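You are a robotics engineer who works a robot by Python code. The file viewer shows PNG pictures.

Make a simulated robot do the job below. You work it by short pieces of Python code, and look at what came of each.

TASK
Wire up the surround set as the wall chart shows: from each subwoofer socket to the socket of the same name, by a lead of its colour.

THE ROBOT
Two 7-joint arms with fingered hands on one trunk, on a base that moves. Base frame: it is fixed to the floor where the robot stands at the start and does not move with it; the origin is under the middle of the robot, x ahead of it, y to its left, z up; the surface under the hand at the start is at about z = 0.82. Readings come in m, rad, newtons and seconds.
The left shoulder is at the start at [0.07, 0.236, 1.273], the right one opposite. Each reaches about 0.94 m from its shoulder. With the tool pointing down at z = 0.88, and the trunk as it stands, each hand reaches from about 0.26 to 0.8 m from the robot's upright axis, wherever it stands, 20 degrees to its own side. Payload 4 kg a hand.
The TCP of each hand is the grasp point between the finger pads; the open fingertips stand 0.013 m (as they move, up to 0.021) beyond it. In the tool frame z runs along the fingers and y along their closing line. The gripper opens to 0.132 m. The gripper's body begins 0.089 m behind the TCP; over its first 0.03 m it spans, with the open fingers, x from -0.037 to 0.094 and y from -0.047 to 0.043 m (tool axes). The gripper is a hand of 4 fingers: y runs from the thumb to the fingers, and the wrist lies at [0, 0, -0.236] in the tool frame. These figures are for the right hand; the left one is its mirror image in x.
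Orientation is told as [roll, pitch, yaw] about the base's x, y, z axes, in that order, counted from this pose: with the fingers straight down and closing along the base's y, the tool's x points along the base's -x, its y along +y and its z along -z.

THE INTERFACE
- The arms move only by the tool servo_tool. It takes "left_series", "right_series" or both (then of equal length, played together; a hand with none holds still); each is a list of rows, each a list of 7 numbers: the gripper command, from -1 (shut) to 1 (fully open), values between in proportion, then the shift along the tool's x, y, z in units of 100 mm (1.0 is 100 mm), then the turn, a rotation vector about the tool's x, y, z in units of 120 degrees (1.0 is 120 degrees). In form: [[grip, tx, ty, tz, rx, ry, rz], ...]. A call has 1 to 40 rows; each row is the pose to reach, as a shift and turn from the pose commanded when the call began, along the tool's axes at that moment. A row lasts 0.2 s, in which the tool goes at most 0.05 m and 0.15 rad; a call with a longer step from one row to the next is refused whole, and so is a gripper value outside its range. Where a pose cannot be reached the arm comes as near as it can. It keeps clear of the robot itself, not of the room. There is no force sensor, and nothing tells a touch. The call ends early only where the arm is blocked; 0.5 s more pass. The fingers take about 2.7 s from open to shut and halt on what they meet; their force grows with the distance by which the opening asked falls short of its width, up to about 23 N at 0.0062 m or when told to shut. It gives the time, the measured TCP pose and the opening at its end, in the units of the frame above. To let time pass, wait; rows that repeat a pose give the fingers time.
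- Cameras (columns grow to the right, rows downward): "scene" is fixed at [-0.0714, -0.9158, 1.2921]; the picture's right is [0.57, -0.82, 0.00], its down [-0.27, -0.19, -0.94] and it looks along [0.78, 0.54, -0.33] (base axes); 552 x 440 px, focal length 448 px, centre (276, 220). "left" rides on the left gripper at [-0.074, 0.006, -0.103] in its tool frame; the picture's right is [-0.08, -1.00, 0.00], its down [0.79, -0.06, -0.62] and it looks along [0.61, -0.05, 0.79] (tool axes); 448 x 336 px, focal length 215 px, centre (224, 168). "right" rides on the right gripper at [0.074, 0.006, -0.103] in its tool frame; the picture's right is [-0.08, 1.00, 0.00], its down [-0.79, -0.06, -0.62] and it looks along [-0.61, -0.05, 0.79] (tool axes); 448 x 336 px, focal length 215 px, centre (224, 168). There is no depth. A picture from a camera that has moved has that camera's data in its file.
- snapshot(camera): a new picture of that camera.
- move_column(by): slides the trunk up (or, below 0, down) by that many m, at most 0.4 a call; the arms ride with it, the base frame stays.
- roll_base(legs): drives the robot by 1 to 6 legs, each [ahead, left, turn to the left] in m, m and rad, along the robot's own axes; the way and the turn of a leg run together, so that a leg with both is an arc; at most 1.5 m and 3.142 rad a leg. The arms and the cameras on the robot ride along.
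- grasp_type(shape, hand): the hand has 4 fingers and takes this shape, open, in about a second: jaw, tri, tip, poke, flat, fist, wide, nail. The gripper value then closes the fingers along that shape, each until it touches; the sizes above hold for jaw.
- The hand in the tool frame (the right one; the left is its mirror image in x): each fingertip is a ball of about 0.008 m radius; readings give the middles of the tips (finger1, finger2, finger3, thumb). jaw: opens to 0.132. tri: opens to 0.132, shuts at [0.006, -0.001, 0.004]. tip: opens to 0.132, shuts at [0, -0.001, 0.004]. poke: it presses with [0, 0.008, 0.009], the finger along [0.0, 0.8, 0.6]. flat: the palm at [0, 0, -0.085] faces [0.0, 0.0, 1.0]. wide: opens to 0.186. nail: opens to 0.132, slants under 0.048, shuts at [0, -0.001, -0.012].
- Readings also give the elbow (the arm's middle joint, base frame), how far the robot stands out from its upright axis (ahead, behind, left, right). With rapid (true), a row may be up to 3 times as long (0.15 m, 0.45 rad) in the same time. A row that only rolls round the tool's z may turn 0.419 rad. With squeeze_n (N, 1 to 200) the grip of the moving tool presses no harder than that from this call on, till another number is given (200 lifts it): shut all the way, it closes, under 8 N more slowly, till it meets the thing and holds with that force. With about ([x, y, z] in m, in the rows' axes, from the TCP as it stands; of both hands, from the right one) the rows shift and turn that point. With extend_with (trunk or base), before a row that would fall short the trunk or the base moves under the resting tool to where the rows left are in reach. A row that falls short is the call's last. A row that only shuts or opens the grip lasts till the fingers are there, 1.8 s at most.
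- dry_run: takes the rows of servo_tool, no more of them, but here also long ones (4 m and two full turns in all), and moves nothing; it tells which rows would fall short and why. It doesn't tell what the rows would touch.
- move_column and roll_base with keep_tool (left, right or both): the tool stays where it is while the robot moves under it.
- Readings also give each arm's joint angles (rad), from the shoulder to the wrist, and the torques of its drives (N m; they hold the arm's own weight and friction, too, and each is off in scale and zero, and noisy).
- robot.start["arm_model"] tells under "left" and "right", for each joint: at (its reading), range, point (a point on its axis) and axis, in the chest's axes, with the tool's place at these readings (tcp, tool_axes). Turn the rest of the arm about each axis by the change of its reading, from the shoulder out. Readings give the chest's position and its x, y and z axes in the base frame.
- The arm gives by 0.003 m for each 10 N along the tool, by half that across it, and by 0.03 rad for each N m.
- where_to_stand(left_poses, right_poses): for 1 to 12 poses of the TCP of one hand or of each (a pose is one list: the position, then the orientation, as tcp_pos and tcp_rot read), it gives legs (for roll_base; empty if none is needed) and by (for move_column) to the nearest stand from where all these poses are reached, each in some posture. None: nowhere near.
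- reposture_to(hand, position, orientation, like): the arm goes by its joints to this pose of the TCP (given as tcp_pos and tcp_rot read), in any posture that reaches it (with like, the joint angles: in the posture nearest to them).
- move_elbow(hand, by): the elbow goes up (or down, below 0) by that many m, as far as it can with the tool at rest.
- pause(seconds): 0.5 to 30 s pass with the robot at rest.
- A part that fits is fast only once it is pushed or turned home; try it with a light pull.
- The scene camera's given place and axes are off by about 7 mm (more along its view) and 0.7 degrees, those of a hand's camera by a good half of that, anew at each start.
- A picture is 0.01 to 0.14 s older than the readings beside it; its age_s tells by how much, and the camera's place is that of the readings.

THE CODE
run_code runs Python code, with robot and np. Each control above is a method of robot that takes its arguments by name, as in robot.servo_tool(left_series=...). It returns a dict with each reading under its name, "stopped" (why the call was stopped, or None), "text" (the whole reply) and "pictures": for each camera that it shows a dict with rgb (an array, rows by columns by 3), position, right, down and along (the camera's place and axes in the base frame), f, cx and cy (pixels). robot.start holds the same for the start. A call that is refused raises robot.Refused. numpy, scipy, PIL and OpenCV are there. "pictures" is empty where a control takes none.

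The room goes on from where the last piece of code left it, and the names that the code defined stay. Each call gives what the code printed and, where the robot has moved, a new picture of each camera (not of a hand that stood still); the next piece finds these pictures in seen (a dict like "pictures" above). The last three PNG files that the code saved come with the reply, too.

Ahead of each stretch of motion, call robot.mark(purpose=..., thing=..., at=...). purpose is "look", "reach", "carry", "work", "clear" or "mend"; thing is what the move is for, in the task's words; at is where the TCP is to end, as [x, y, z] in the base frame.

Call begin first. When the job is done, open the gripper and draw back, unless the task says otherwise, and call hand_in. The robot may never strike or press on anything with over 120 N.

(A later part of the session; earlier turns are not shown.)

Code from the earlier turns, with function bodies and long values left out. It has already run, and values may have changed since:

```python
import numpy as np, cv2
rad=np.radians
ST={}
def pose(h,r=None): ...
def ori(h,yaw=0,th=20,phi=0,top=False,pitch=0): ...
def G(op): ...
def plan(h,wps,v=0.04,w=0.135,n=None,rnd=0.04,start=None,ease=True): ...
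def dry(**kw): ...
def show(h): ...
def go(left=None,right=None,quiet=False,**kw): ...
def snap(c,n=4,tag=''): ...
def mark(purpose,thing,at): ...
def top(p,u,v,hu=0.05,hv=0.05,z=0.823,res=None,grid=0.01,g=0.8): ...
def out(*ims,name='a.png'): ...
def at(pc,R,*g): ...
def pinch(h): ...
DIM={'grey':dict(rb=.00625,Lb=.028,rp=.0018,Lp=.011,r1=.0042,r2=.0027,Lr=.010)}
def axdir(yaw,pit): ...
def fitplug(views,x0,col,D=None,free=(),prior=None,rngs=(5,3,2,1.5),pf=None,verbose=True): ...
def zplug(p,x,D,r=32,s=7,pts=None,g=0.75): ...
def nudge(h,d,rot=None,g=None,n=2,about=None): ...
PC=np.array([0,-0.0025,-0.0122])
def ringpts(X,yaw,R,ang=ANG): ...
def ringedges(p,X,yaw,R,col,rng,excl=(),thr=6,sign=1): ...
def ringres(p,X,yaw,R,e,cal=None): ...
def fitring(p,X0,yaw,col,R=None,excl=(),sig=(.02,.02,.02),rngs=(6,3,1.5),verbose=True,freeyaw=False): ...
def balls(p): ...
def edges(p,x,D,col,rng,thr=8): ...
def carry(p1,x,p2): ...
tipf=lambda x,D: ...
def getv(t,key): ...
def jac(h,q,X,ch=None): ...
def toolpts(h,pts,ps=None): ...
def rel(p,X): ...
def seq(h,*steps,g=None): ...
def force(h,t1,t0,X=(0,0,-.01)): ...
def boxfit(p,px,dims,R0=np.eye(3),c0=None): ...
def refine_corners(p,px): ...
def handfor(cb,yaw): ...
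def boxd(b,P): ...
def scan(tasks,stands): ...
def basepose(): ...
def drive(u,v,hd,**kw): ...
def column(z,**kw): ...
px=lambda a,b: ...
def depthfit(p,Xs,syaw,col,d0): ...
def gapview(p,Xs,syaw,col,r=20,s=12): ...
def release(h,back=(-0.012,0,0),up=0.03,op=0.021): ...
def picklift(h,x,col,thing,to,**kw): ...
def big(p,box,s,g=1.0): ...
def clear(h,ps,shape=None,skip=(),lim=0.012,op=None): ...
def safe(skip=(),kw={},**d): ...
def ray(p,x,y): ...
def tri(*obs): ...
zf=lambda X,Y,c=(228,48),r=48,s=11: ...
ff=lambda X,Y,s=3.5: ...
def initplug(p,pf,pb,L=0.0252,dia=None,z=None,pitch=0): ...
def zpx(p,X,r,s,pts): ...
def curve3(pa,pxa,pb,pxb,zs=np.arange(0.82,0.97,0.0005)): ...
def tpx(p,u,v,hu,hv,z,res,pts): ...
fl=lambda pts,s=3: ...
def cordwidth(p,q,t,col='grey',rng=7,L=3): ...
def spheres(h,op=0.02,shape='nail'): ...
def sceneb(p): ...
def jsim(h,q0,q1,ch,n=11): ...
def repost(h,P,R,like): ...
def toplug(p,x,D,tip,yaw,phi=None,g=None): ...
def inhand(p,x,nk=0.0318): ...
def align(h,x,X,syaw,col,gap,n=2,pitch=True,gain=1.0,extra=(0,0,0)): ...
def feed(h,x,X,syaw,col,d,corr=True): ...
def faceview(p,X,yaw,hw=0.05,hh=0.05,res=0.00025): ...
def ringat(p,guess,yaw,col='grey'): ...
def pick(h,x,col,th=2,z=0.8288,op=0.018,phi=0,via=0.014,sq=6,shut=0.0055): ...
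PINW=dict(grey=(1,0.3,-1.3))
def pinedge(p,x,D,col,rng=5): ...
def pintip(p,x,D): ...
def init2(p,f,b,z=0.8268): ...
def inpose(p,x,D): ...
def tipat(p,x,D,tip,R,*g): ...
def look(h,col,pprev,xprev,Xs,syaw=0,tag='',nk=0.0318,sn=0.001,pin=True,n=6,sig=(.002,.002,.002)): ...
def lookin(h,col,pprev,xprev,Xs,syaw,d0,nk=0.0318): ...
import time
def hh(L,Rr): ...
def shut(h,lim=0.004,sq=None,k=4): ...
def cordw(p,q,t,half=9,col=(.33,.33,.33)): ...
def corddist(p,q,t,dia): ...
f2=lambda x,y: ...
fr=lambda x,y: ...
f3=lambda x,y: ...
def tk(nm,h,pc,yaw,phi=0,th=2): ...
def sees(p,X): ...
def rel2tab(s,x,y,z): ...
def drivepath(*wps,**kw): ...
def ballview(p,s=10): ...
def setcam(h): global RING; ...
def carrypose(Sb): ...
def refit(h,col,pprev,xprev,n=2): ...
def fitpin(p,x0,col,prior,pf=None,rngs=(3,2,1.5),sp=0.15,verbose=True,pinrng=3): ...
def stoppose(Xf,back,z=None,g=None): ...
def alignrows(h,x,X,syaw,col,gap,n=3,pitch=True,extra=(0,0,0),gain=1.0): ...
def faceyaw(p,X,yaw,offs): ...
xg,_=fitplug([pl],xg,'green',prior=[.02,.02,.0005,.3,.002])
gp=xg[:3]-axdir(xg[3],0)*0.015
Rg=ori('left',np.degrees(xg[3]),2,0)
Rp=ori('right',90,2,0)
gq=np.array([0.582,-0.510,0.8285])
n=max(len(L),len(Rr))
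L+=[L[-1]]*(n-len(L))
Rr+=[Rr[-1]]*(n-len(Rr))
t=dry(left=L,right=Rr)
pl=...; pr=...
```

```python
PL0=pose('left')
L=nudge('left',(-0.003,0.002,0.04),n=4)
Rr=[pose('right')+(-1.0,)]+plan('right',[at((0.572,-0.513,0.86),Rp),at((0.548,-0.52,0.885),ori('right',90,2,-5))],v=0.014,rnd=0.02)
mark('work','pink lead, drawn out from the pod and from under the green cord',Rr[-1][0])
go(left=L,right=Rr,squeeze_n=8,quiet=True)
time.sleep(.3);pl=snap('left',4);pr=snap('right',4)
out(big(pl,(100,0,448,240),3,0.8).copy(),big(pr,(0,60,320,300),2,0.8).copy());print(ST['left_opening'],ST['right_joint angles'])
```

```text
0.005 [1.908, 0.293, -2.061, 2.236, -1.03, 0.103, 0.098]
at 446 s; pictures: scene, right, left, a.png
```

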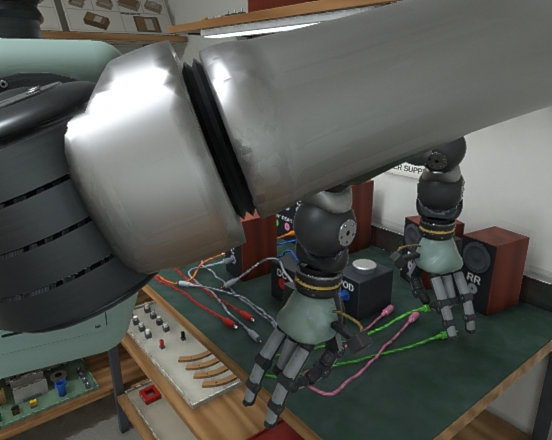

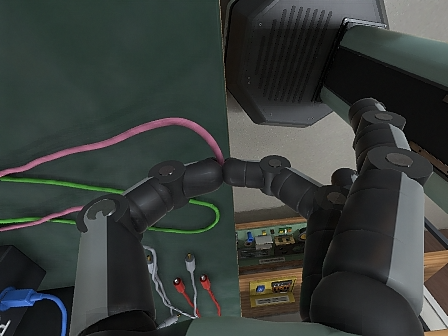

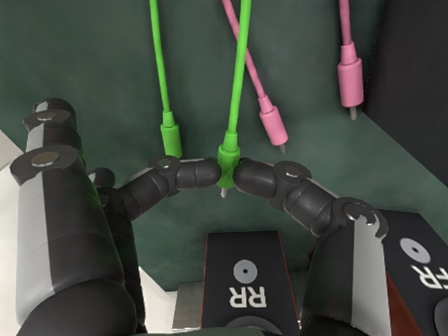

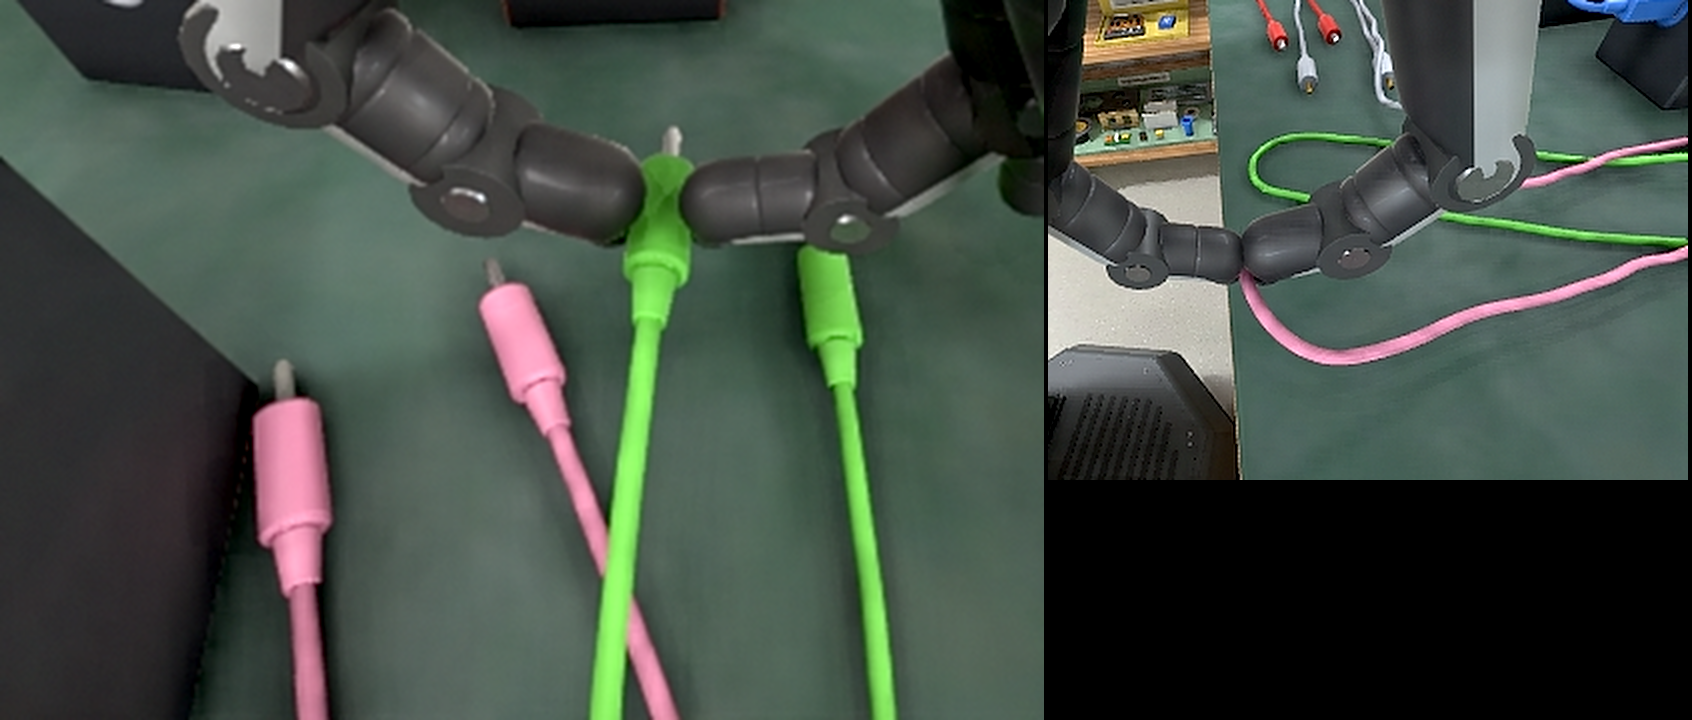

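```python
Rr=plan('right',[at((0.505,-0.533,0.95),ori('right',90,2,-18)),at((0.475,-0.54,1.02),ori('right',90,2,-28))],v=0.016,rnd=0.04)
mark('work','pink lead, drawn out from the pod and from under the green cord',Rr[-1][0])
safe(right=Rr)
time.sleep(.3);pl=snap('left',4);pr=snap('right',4);sb=sceneb(snap('scene',4))
out(big(pl,(0,0,448,336),1.8,0.8).copy(),big(pr,(0,0,448,336),1.8,0.8).copy());out(top(sb,0.74,-0.47,0.2,0.16,z=0.8245,res=0.0005,grid=0.02),name='b.png')
```

```text
right 12 rows; near: 
t 449.0 rows 12 err mm [-2.1 -1.1 -0.5] deg [ 0.01  0.17 -0.03]
right tcp [ 0.465  -0.5407  1.0099] z [-0.472  0.035 -0.881] y [-0.882  0.     0.472] open 0.0 q [ 2.11  0.44 -1.9   2.27 -1.12  0.8   0.09] elbow [ 0.5  -0.82  1.38]
at 449 s; pictures: scene, right, a.png, b.png
```

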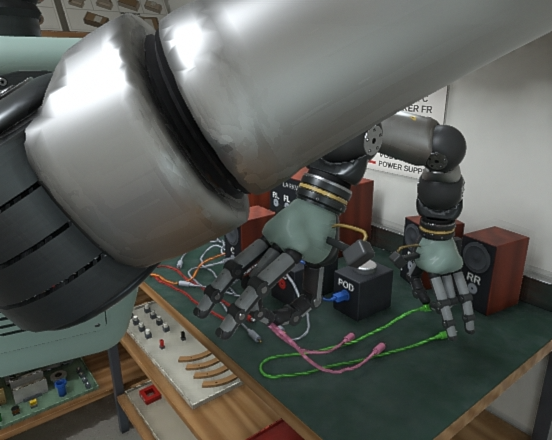

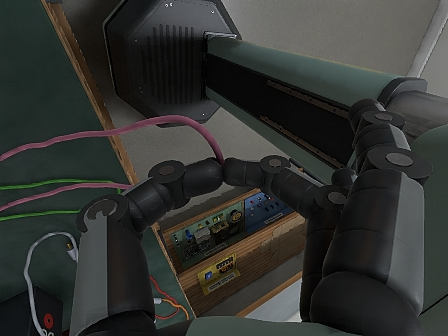

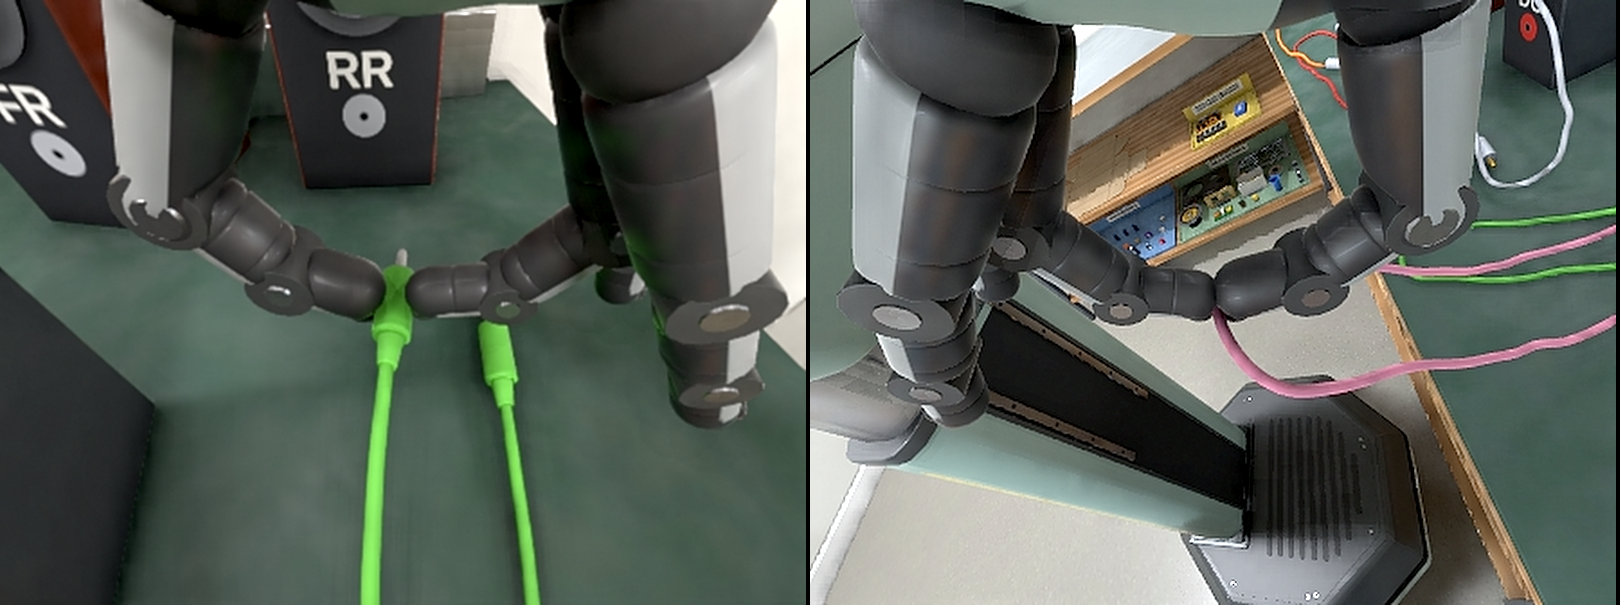

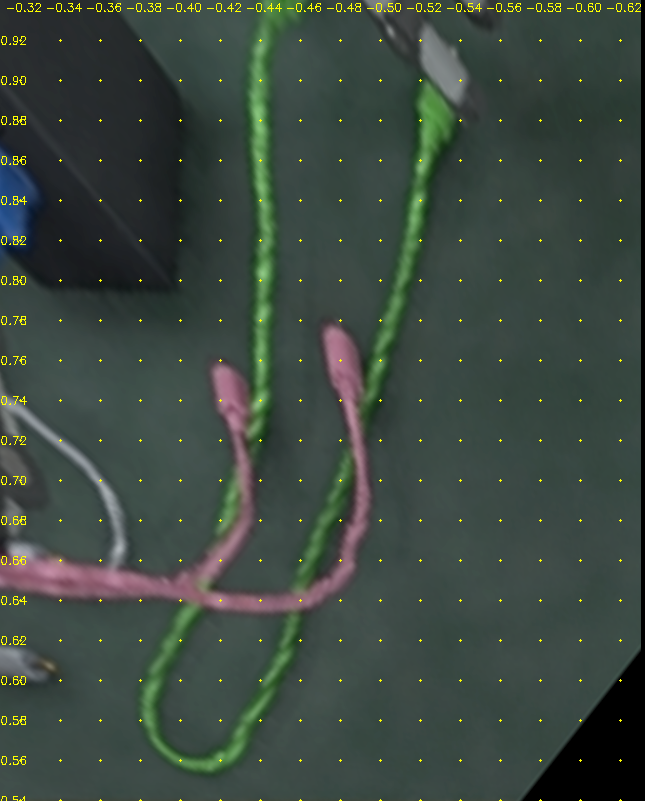

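```python
Rr=plan('right',[at((0.452,-0.58,1.04),ori('right',90,2,-30))],v=0.012)
P,R=pose('left');L=plan('left',[(PL0[0]+[0.003,0.008,0.0015],PL0[1])],v=0.01)
mark('work','pink lead, drawn out; green plug laid back',Rr[-1][0])
clear('right',Rr);t=dry(left=L,right=Rr);print(t[:200])
if t.startswith('every'):
    go(left=L,right=Rr,quiet=True)
    time.sleep(.3);sb=sceneb(snap('scene',4));pl=snap('left',2)
    out(top(sb,0.74,-0.47,0.2,0.16,z=0.8245,res=0.0005,grid=0.02),big(pl,(100,0,348,336),2,0.8).copy())
```

```text
right 6 rows; near: 
every row is in reach
left fingertips at the last pose, as now bent (base frame): [[0.638, -0.784, 0.823], [0.7, -0.734, 0.835], [0.68, -0.804, 0.821], [0.714, -0.716, 0.835]]
right fingertips at the
at 451 s; pictures: scene, right, left, a.png
```

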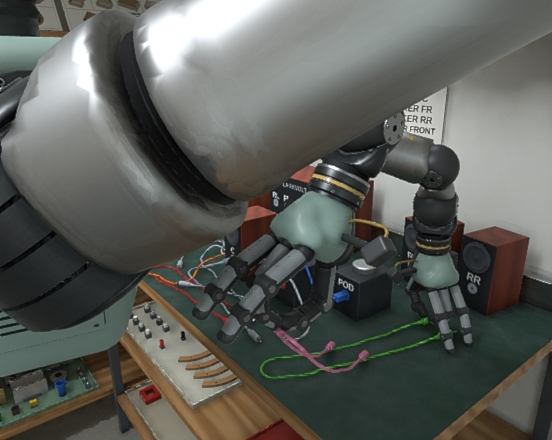

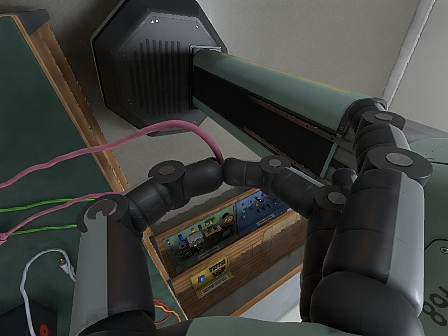

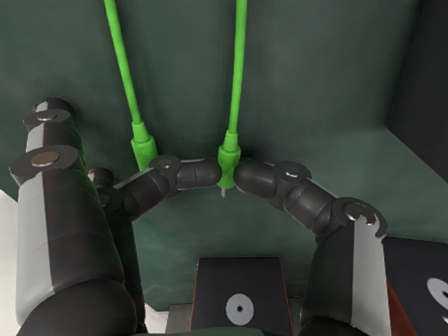

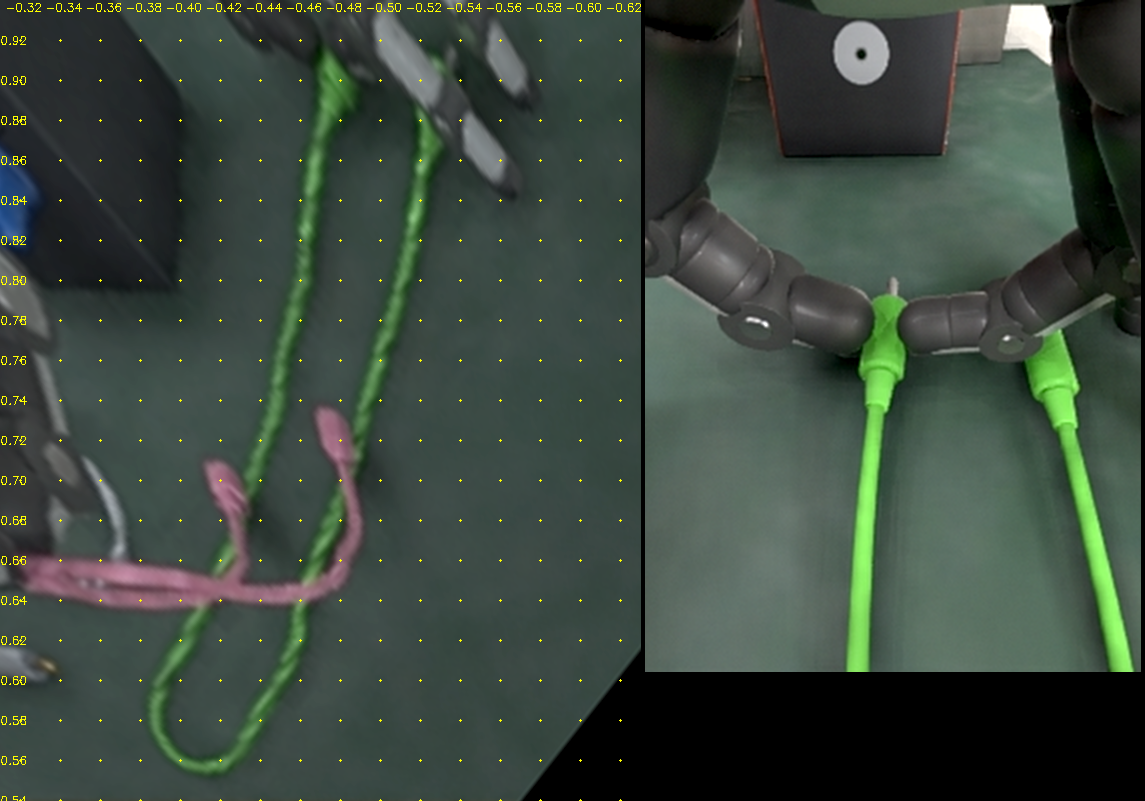

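```python
h='left';P,R=pose(h);pc=pinch(h)
L=[(P,R,G(0.021))]+plan(h,[at(pc+[-0.008,0,0.05],R,G(0.021)),at((0.76,-0.475,0.905),ori(h,8,2,0),G(0.018)),at((0.668,-0.455,0.875),ori(h,25,2,0),G(0.018))],v=0.028,rnd=0.04)
Rr=plan('right',[at((0.425,-0.59,0.96),ori('right',90,2,-30)),at((0.408,-0.597,0.885),ori('right',90,2,-30))],n=len(L))
hh(L,Rr)
mark('reach','pink lead, left plug',L[-1][0])
clear('left',L);clear('right',Rr);t=dry(left=L,right=Rr);print(t[:300])
if t.startswith('every'):
    go(left=L,right=Rr)
    time.sleep(.4);pl=snap('left',12)
    out(big(pl,(60,20,388,260),3,0.8).copy(),top(pl,0.68,-0.47,0.06,0.07,z=0.8263,res=0.00022,grid=0.01))
```

```text
hands apart 0.111 at row 12 (cam-wrist)
left 13 rows; near: bench-tip 9mm@0, bench-spare 10mm@0
right 13 rows; near: 
every row is in reach
left fingertips at the last pose, as now bent (base frame): [[0.494, -0.722, 0.858], [0.506, -0.643, 0.871], [0.539, -0.707, 0.857], [0.502, -0.62, 0.872]]
right fingertips at the last pose, as now bent (base frame): [[0.135, -0.691, 0.91], [0.209, -0.689, 0.888], [0.15, -0.647
t 454.4 rows 13 err mm [-2.7 -0.6 -3.8] deg [ 0.56 -0.12 -0.16]
left tcp [ 0.6667 -0.4577  0.859 ] z [ 0.034  0.024 -0.999] y [ 0.42  -0.907 -0.008] open 0.0184 q [ 1.76  0.22 -1.95  1.88 -1.23  0.05  2.28] elbow [ 0.68 -0.2   1.28]
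t 454.4 rows 13 err mm [ 1.2 -0.9 -0.1] deg [-0.25 -0.45  0.35]
right tcp [ 0.4009 -0.5975  0.8756] z [-0.493  0.028 -0.87 ] y [-0.87  -0.003  0.493] open 0.0 q [ 1.84  0.54 -2.14  2.4  -1.09  0.37 -0.01] elbow [ 0.51 -0.85  1.29]
at 454 s; pictures: scene, right, left, a.png
```

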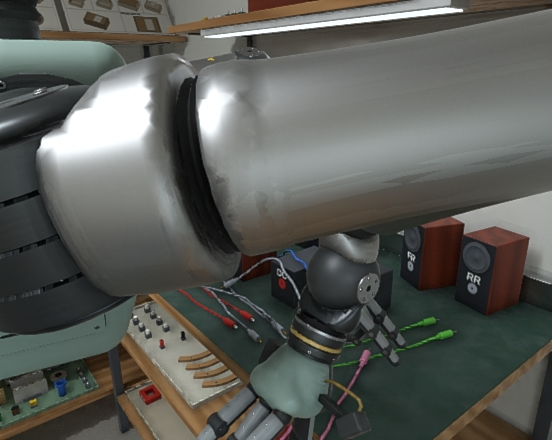

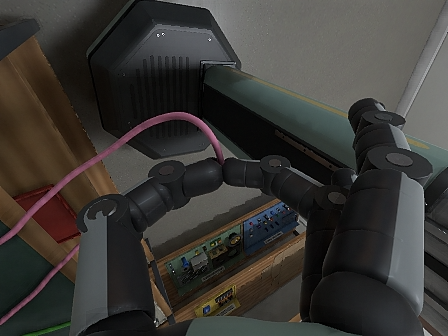

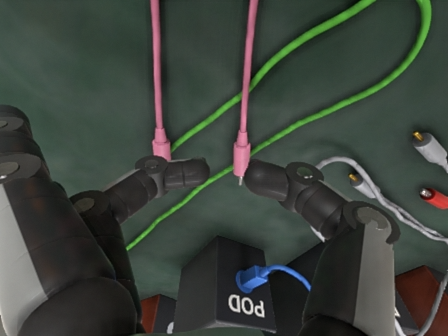

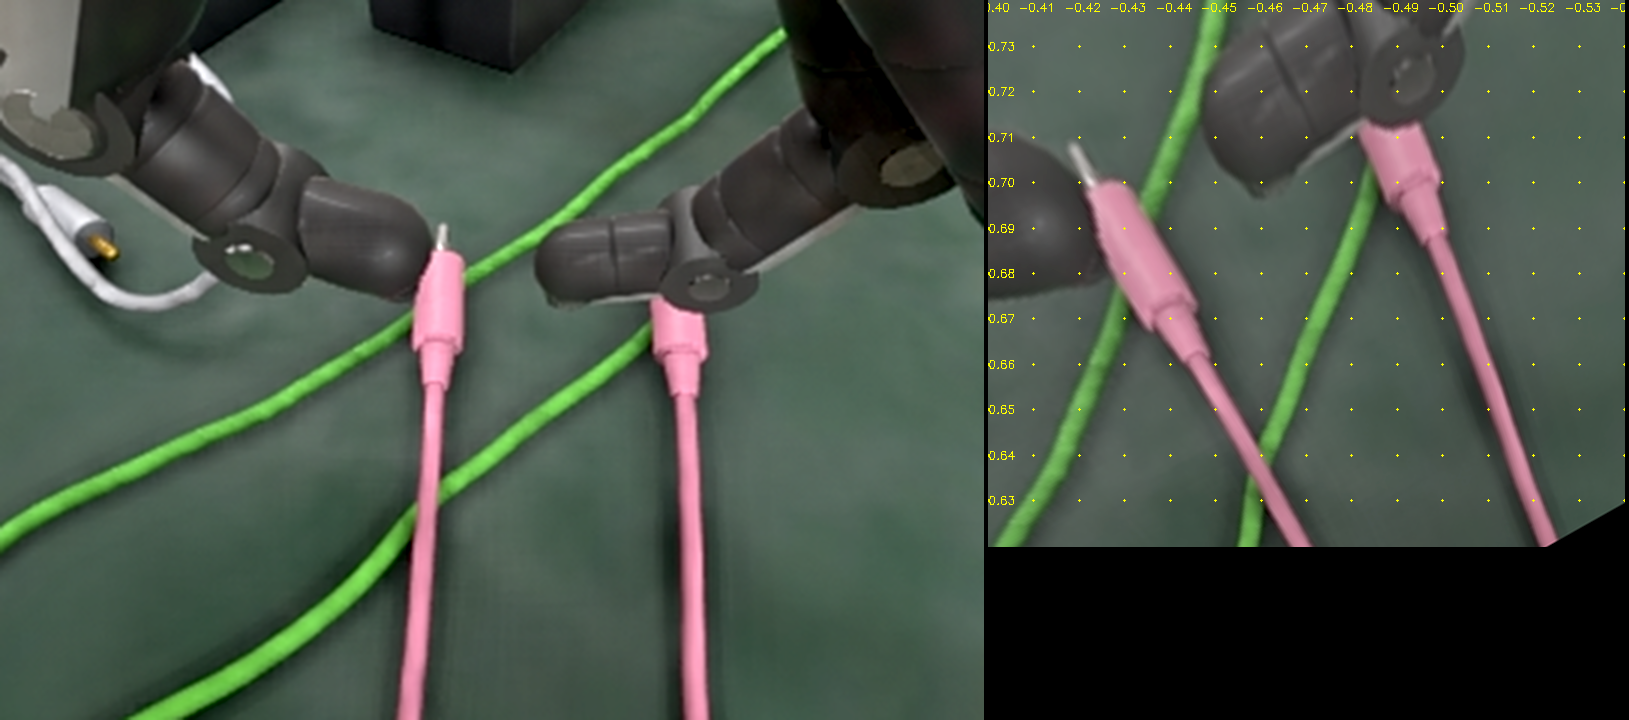

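```python
setcam('left');pl=snap('left',20);PINW['pink']=(0.2,0.8,0.0)
x0=init2(pl,(240,172),(242,147),z=0.830)
xp,_=fitplug([pl],x0,'pink',prior=[.02,.02,.004,.3,.15])
xp2=fitpin(pl,xp,'pink',[.02,.02,.004,.3,.15])
for x in(xp,xp2): print('neck',(x[:3]-axdir(*x[3:5])*0.0318).round(4))
out(zplug(pl,xp2,DIM['pink'],30,12))
```

```text
plug front [ 0.6905 -0.4293  0.8323] yaw,pitch [30.1  4.1] sd mm [0.86 0.57 1.11] [0.5 3.2] n [70] mad [0.07] {}
plug front [ 0.6902 -0.4296  0.8325] yaw,pitch [30.2  2.7] sd mm [0.82 0.56 1.12] [0.4 1.2] n [70] mad [0.09] {}
  body only: pitch 4.7 z 0.8325; pin edge strength 30
neck [ 0.6631 -0.4453  0.83  ]
neck [ 0.6628 -0.4455  0.831 ]
at 454 s; pictures: a.png
```

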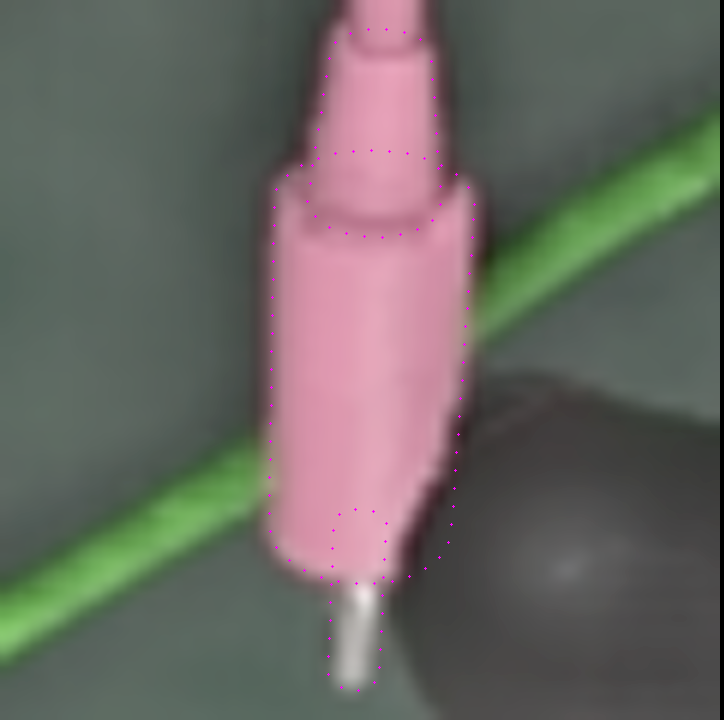

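```python
import time
ps_=snap('scene',4);pl_=snap('left',4);pr_=snap('right',4)
from PIL import Image
Image.fromarray(cv2.resize(ps_['rgb'].astype(np.uint8),None,fx=2.5,fy=2.5,interpolation=cv2.INTER_LANCZOS4)).save('s.png')
Image.fromarray(cv2.resize(pl_['rgb'].astype(np.uint8)[::-1,::-1],None,fx=2.5,fy=2.5,interpolation=cv2.INTER_LANCZOS4)).save('l.png')
Image.fromarray(cv2.resize(pr_['rgb'].astype(np.uint8)[::-1,::-1],None,fx=2.5,fy=2.5,interpolation=cv2.INTER_LANCZOS4)).save('r.png')
show('left');show('right');print(ST['time'])
```

```text
left tcp [ 0.6667 -0.4577  0.859 ] z [ 0.034  0.024 -0.999] y [ 0.42  -0.907 -0.008] open 0.0184 q [ 1.76  0.22 -1.95  1.88 -1.23  0.05  2.28] elbow [ 0.68 -0.2   1.28]
right tcp [ 0.4009 -0.5975  0.8756] z [-0.493  0.028 -0.87 ] y [-0.87  -0.003  0.493] open 0.0 q [ 1.84  0.54 -2.14  2.4  -1.09  0.37 -0.01] elbow [ 0.51 -0.85  1.29]
454.4
at 454 s; pictures: s.png, l.png, r.png
```

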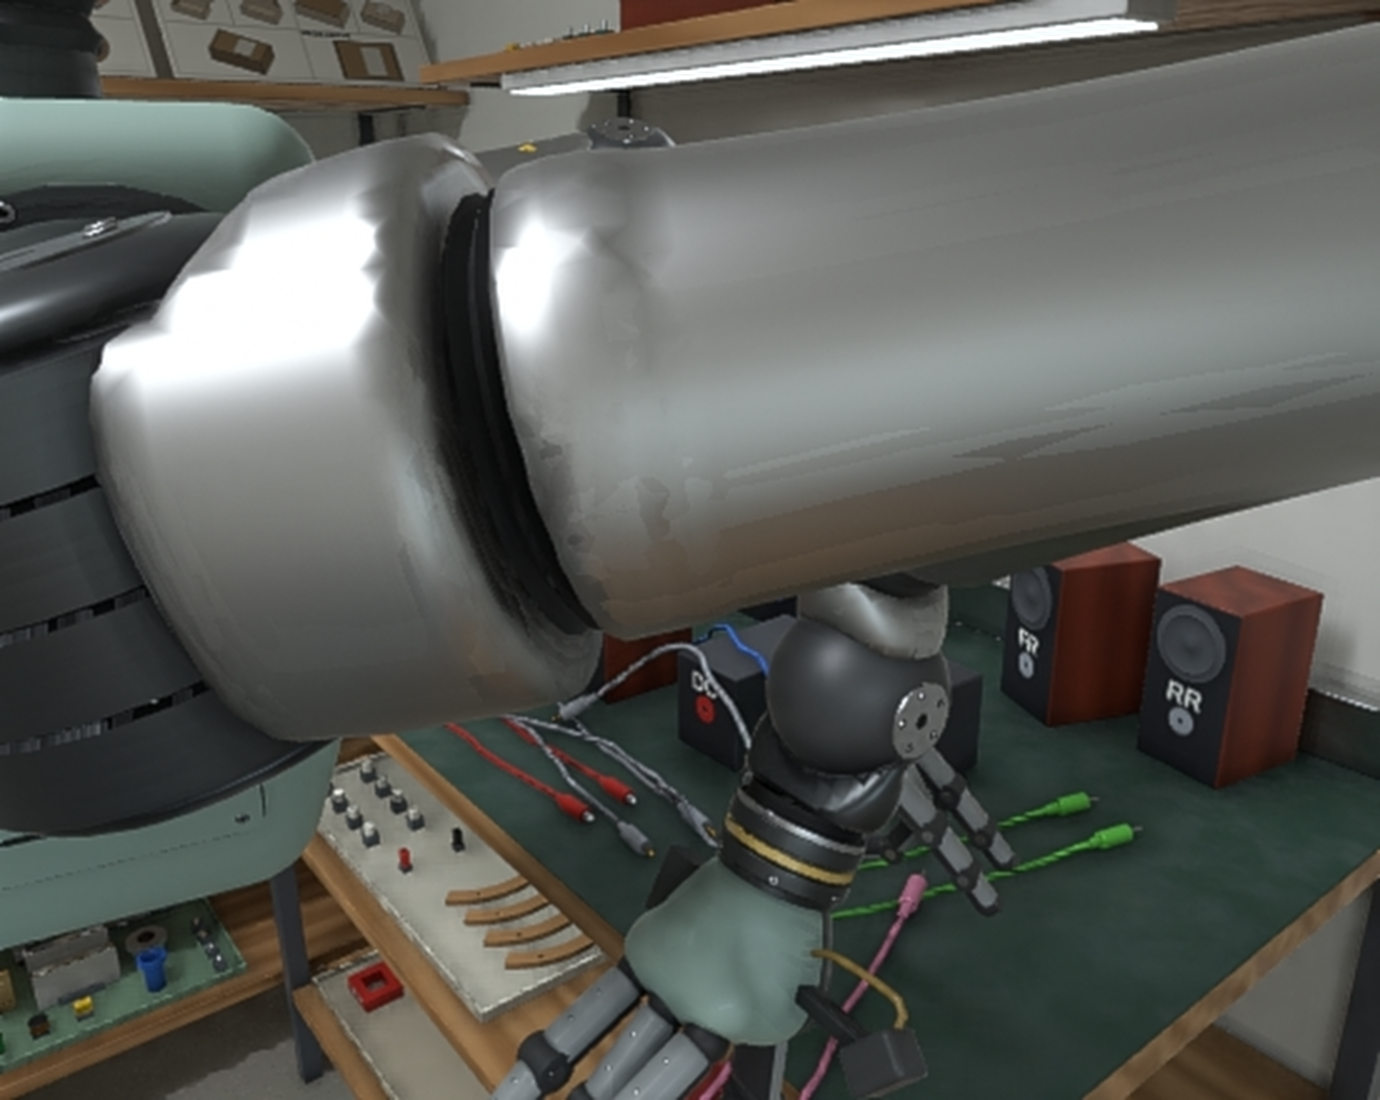

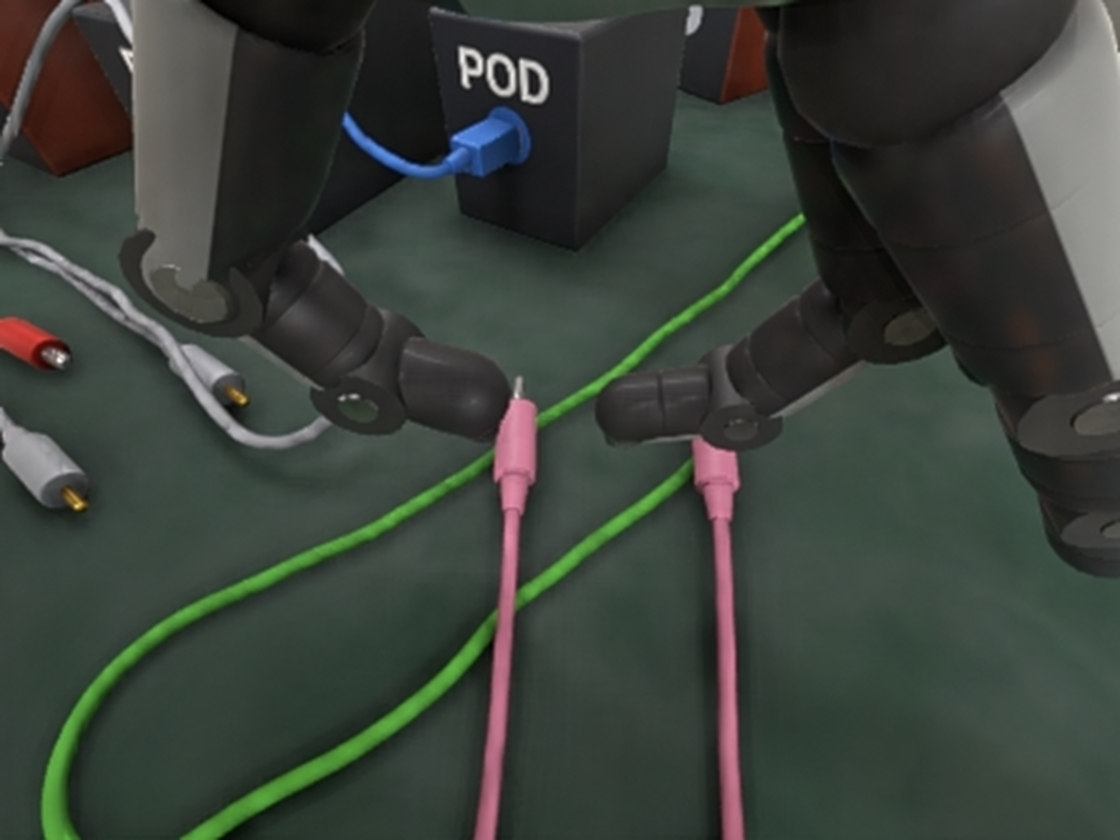

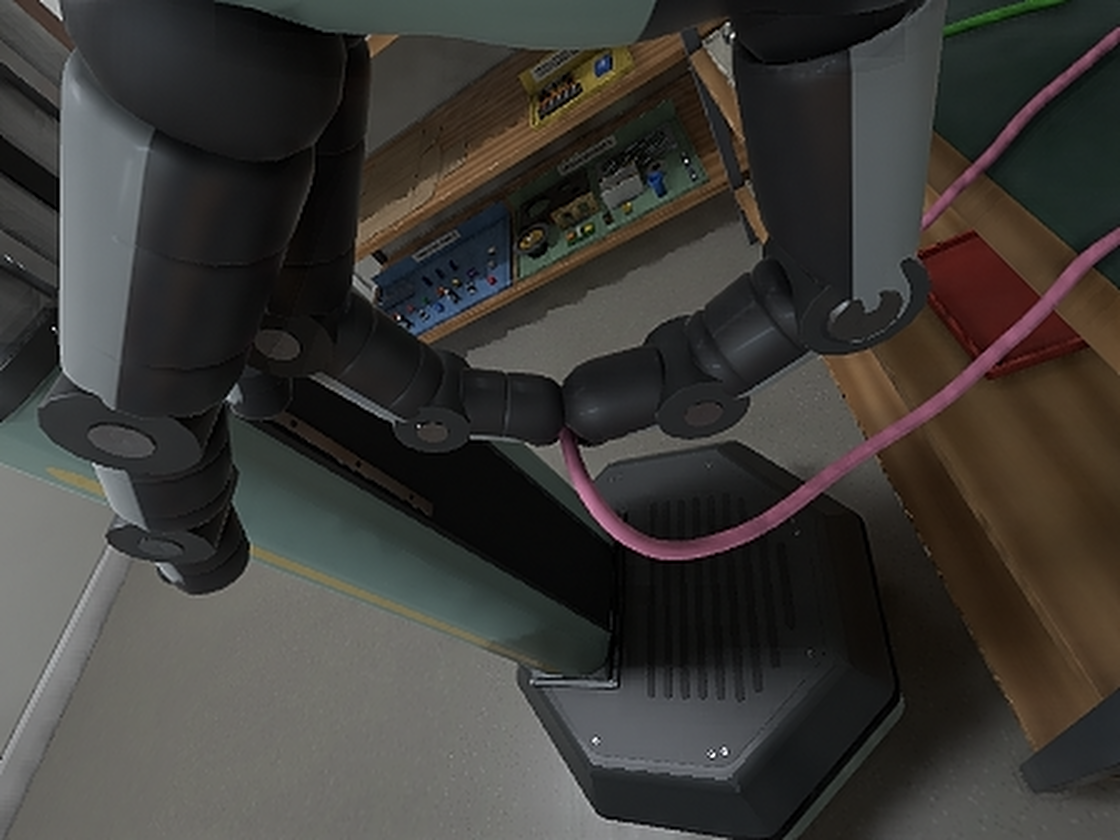

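```python
setcam('left');print(xp2,np.degrees(xp2[3:5]))
mark('reach','pink lead plug',[0.663,-0.4455,0.8325])
pL,xL=picklift('left',xp2,'pink','pink lead',[0.663,-0.4455,0.856],th=4,z=0.8318,op=0.014)
print('in hand',*inhand(pL,xL))
```

```text
[ 0.6902 -0.4296  0.8325  0.5273  0.0467] [30.2123  2.6781]
left 5 rows; near: bench-spare 1mm@4, bench-tip 3mm@4
closed 0.0021 [[-0.0232, 0.0978, -0.0079], [-0.0003, 0.0084, -0.0105], [0.0234, 0.0963, -0.0062], [0.0007, -0.0109, -0.0136]] [ 0.6619 -0.446   0.8346]
plug front [ 0.6903 -0.4293  0.8324] yaw,pitch [32.   2.7] sd mm [0.55 0.4  0.44] [0.7 0.6] n [58] mad [0.1] {}
plug front [ 0.6914 -0.4278  0.8553] yaw,pitch [31.4  3.5] sd mm [0.75 0.54 0.63] [0.6 2.1] n [61] mad [0.13] {}
open 0.0014 in-hand shift mm [ 0.3 -0.1  0.6]
in hand [ 1.5 -3.  -9. ] [-1.   0.5]
at 458 s; pictures: scene, left, a.png
```

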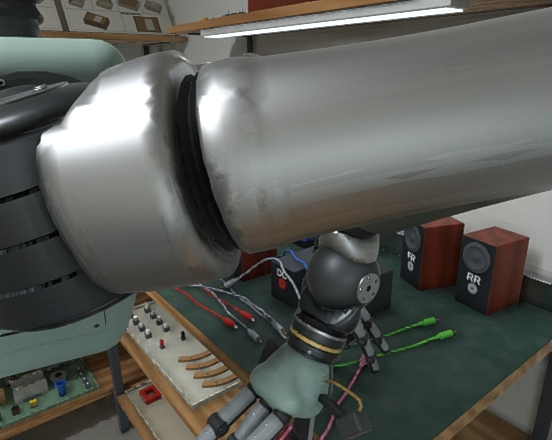

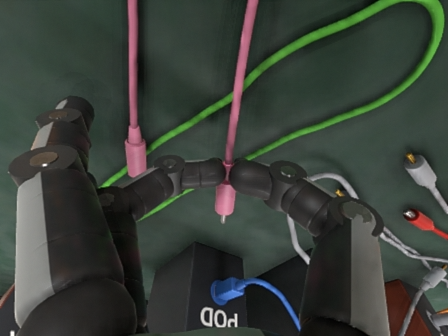

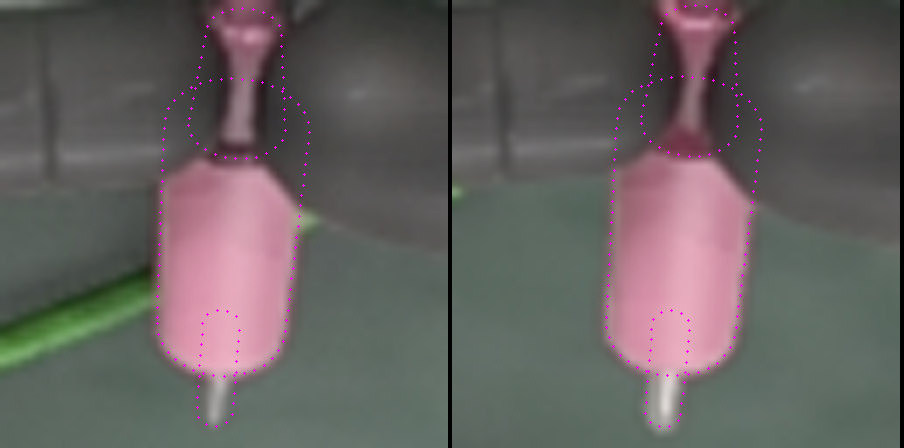

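```python
L=plan('left',[at((0.655,-0.435,0.93),ori('left',26,3,0),-1.0),at((0.61,-0.28,1.04),ori('left',14,2,0),-1.0)],v=0.03)
Rr=plan('right',[at((0.49,-0.52,0.895),ori('right',70,2,-15),-1.0)],n=len(L))
print(len(L),len(Rr));hh(L,Rr)
pc=lambda x:x[0]+x[1]@PC
print([round(float(np.linalg.norm(pc(a)-pc(b))),3) for a,b in zip(L,Rr)])
print(clear('left',L),clear('right',Rr),dry(left=L,right=Rr)[:300])
```

```text
11 11
hands apart 0.090 at row 2 (cam-housing)
[0.29, 0.278, 0.27, 0.266, 0.267, 0.27, 0.276, 0.284, 0.293, 0.301, 0.305]
left 11 rows; near: 
right 11 rows; near: 
True True every row is in reach
left fingertips at the last pose, as now bent (base frame): [[0.475, -0.526, 1.024], [0.501, -0.456, 1.039], [0.52, -0.538, 1.03], [0.502, -0.437, 1.041]]
right fingertips at the last pose, as now bent (base frame): [[0.238, -0.61, 0.9], [0.31, -0.636, 0.895], [0.266, -0.573, 0
at 458 s; pictures: scene
```

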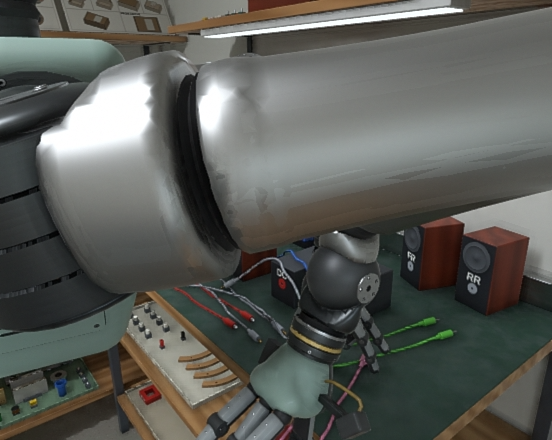

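```python
L=plan('left',[at((0.655,-0.435,0.93),ori('left',26,3,0),-1.0),at((0.605,-0.29,1.035),ori('left',14,2,0),-1.0)],v=0.03)
Rr=plan('right',[at((0.49,-0.52,0.895),ori('right',70,2,-15),-1.0)],n=len(L))
mark('carry','pink lead',[0.605,-0.29,1.035])
r=safe(left=L,right=Rr,kw=dict(squeeze_n=10))
```

```text
left 11 rows; near: 
right 11 rows; near: 
t 461.3 rows 11 err mm [-1.2 -0.5  1.1] deg [0.02 0.18 0.05]
left tcp [ 0.6049 -0.2929  1.0239] z [ 0.031  0.009 -0.999] y [ 0.243 -0.97  -0.001] open 0.0002 q [ 2.32  0.74 -1.94  2.48 -1.26  0.42  2.15] elbow [ 0.59 -0.01  1.4 ]
t 461.3 rows 11 err mm [-0.1 -0.8  1.7] deg [0.11 0.08 0.12]
right tcp [ 0.4848 -0.5185  0.8856] z [-0.233  0.123 -0.965] y [-0.908  0.328  0.261] open 0.0 q [ 1.85  0.42 -2.    2.33 -1.02  0.2   0.44] elbow [ 0.53 -0.82  1.3 ]
at 461 s; pictures: scene, right, left
```

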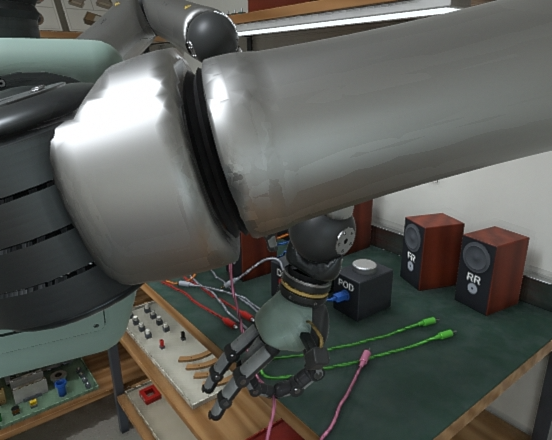

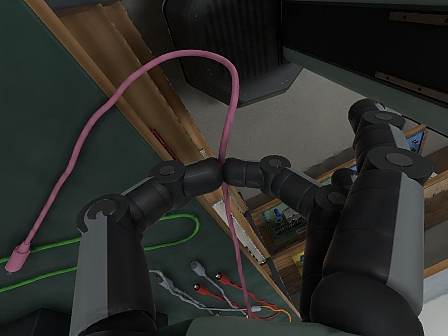

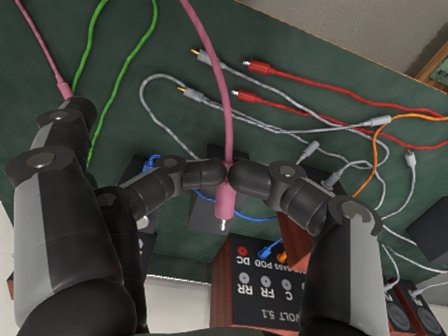

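```python
p,R=pose('right');g=G(0.02)
Rr=[(p,R,g)]+[(a,b,g) for a,b,c in plan('right',[at((0.515,-0.545,0.935),ori('right',66,2,-10)),at((0.63,-0.535,0.93),ori('right',40,2,0))],v=0.03)]
mark('reach','pink lead plug',[0.63,-0.535,0.93])
hh([pose('left')+(-1,)],Rr)
r=safe(right=Rr)
```

```text
hands apart 0.078 at row 8 (spare-spare)
right 9 rows; near: 
t 464.5 rows 9 err mm [-0.1 -0.4 -2.5] deg [ 0.09  0.07 -0.02]
right tcp [ 0.6287 -0.5332  0.9153] z [ 0.026  0.024 -0.999] y [-0.643  0.766  0.002] open 0.0205 q [ 1.95  0.34 -1.98  2.07 -1.13  0.15  0.8 ] elbow [ 0.54 -0.79  1.33]
at 465 s; pictures: scene, right
```

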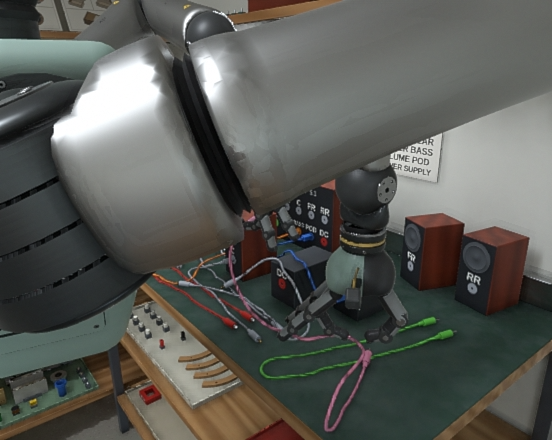

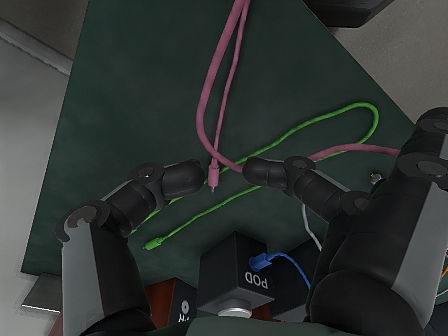

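```python
ps_=snap('scene',4);pr_=snap('right',4);pl_=snap('left',2)
out(big(ps_,(200,200,480,440),4,0.8)[::-1,::-1].copy(),name='s.png')
out(big(pr_,(100,0,448,260),3.5,0.7),name='r.png')
out(big(pl_,(0,0,448,336),2.5,0.7),name='l.png')
```

```text
at 465 s; pictures: s.png, r.png, l.png
```

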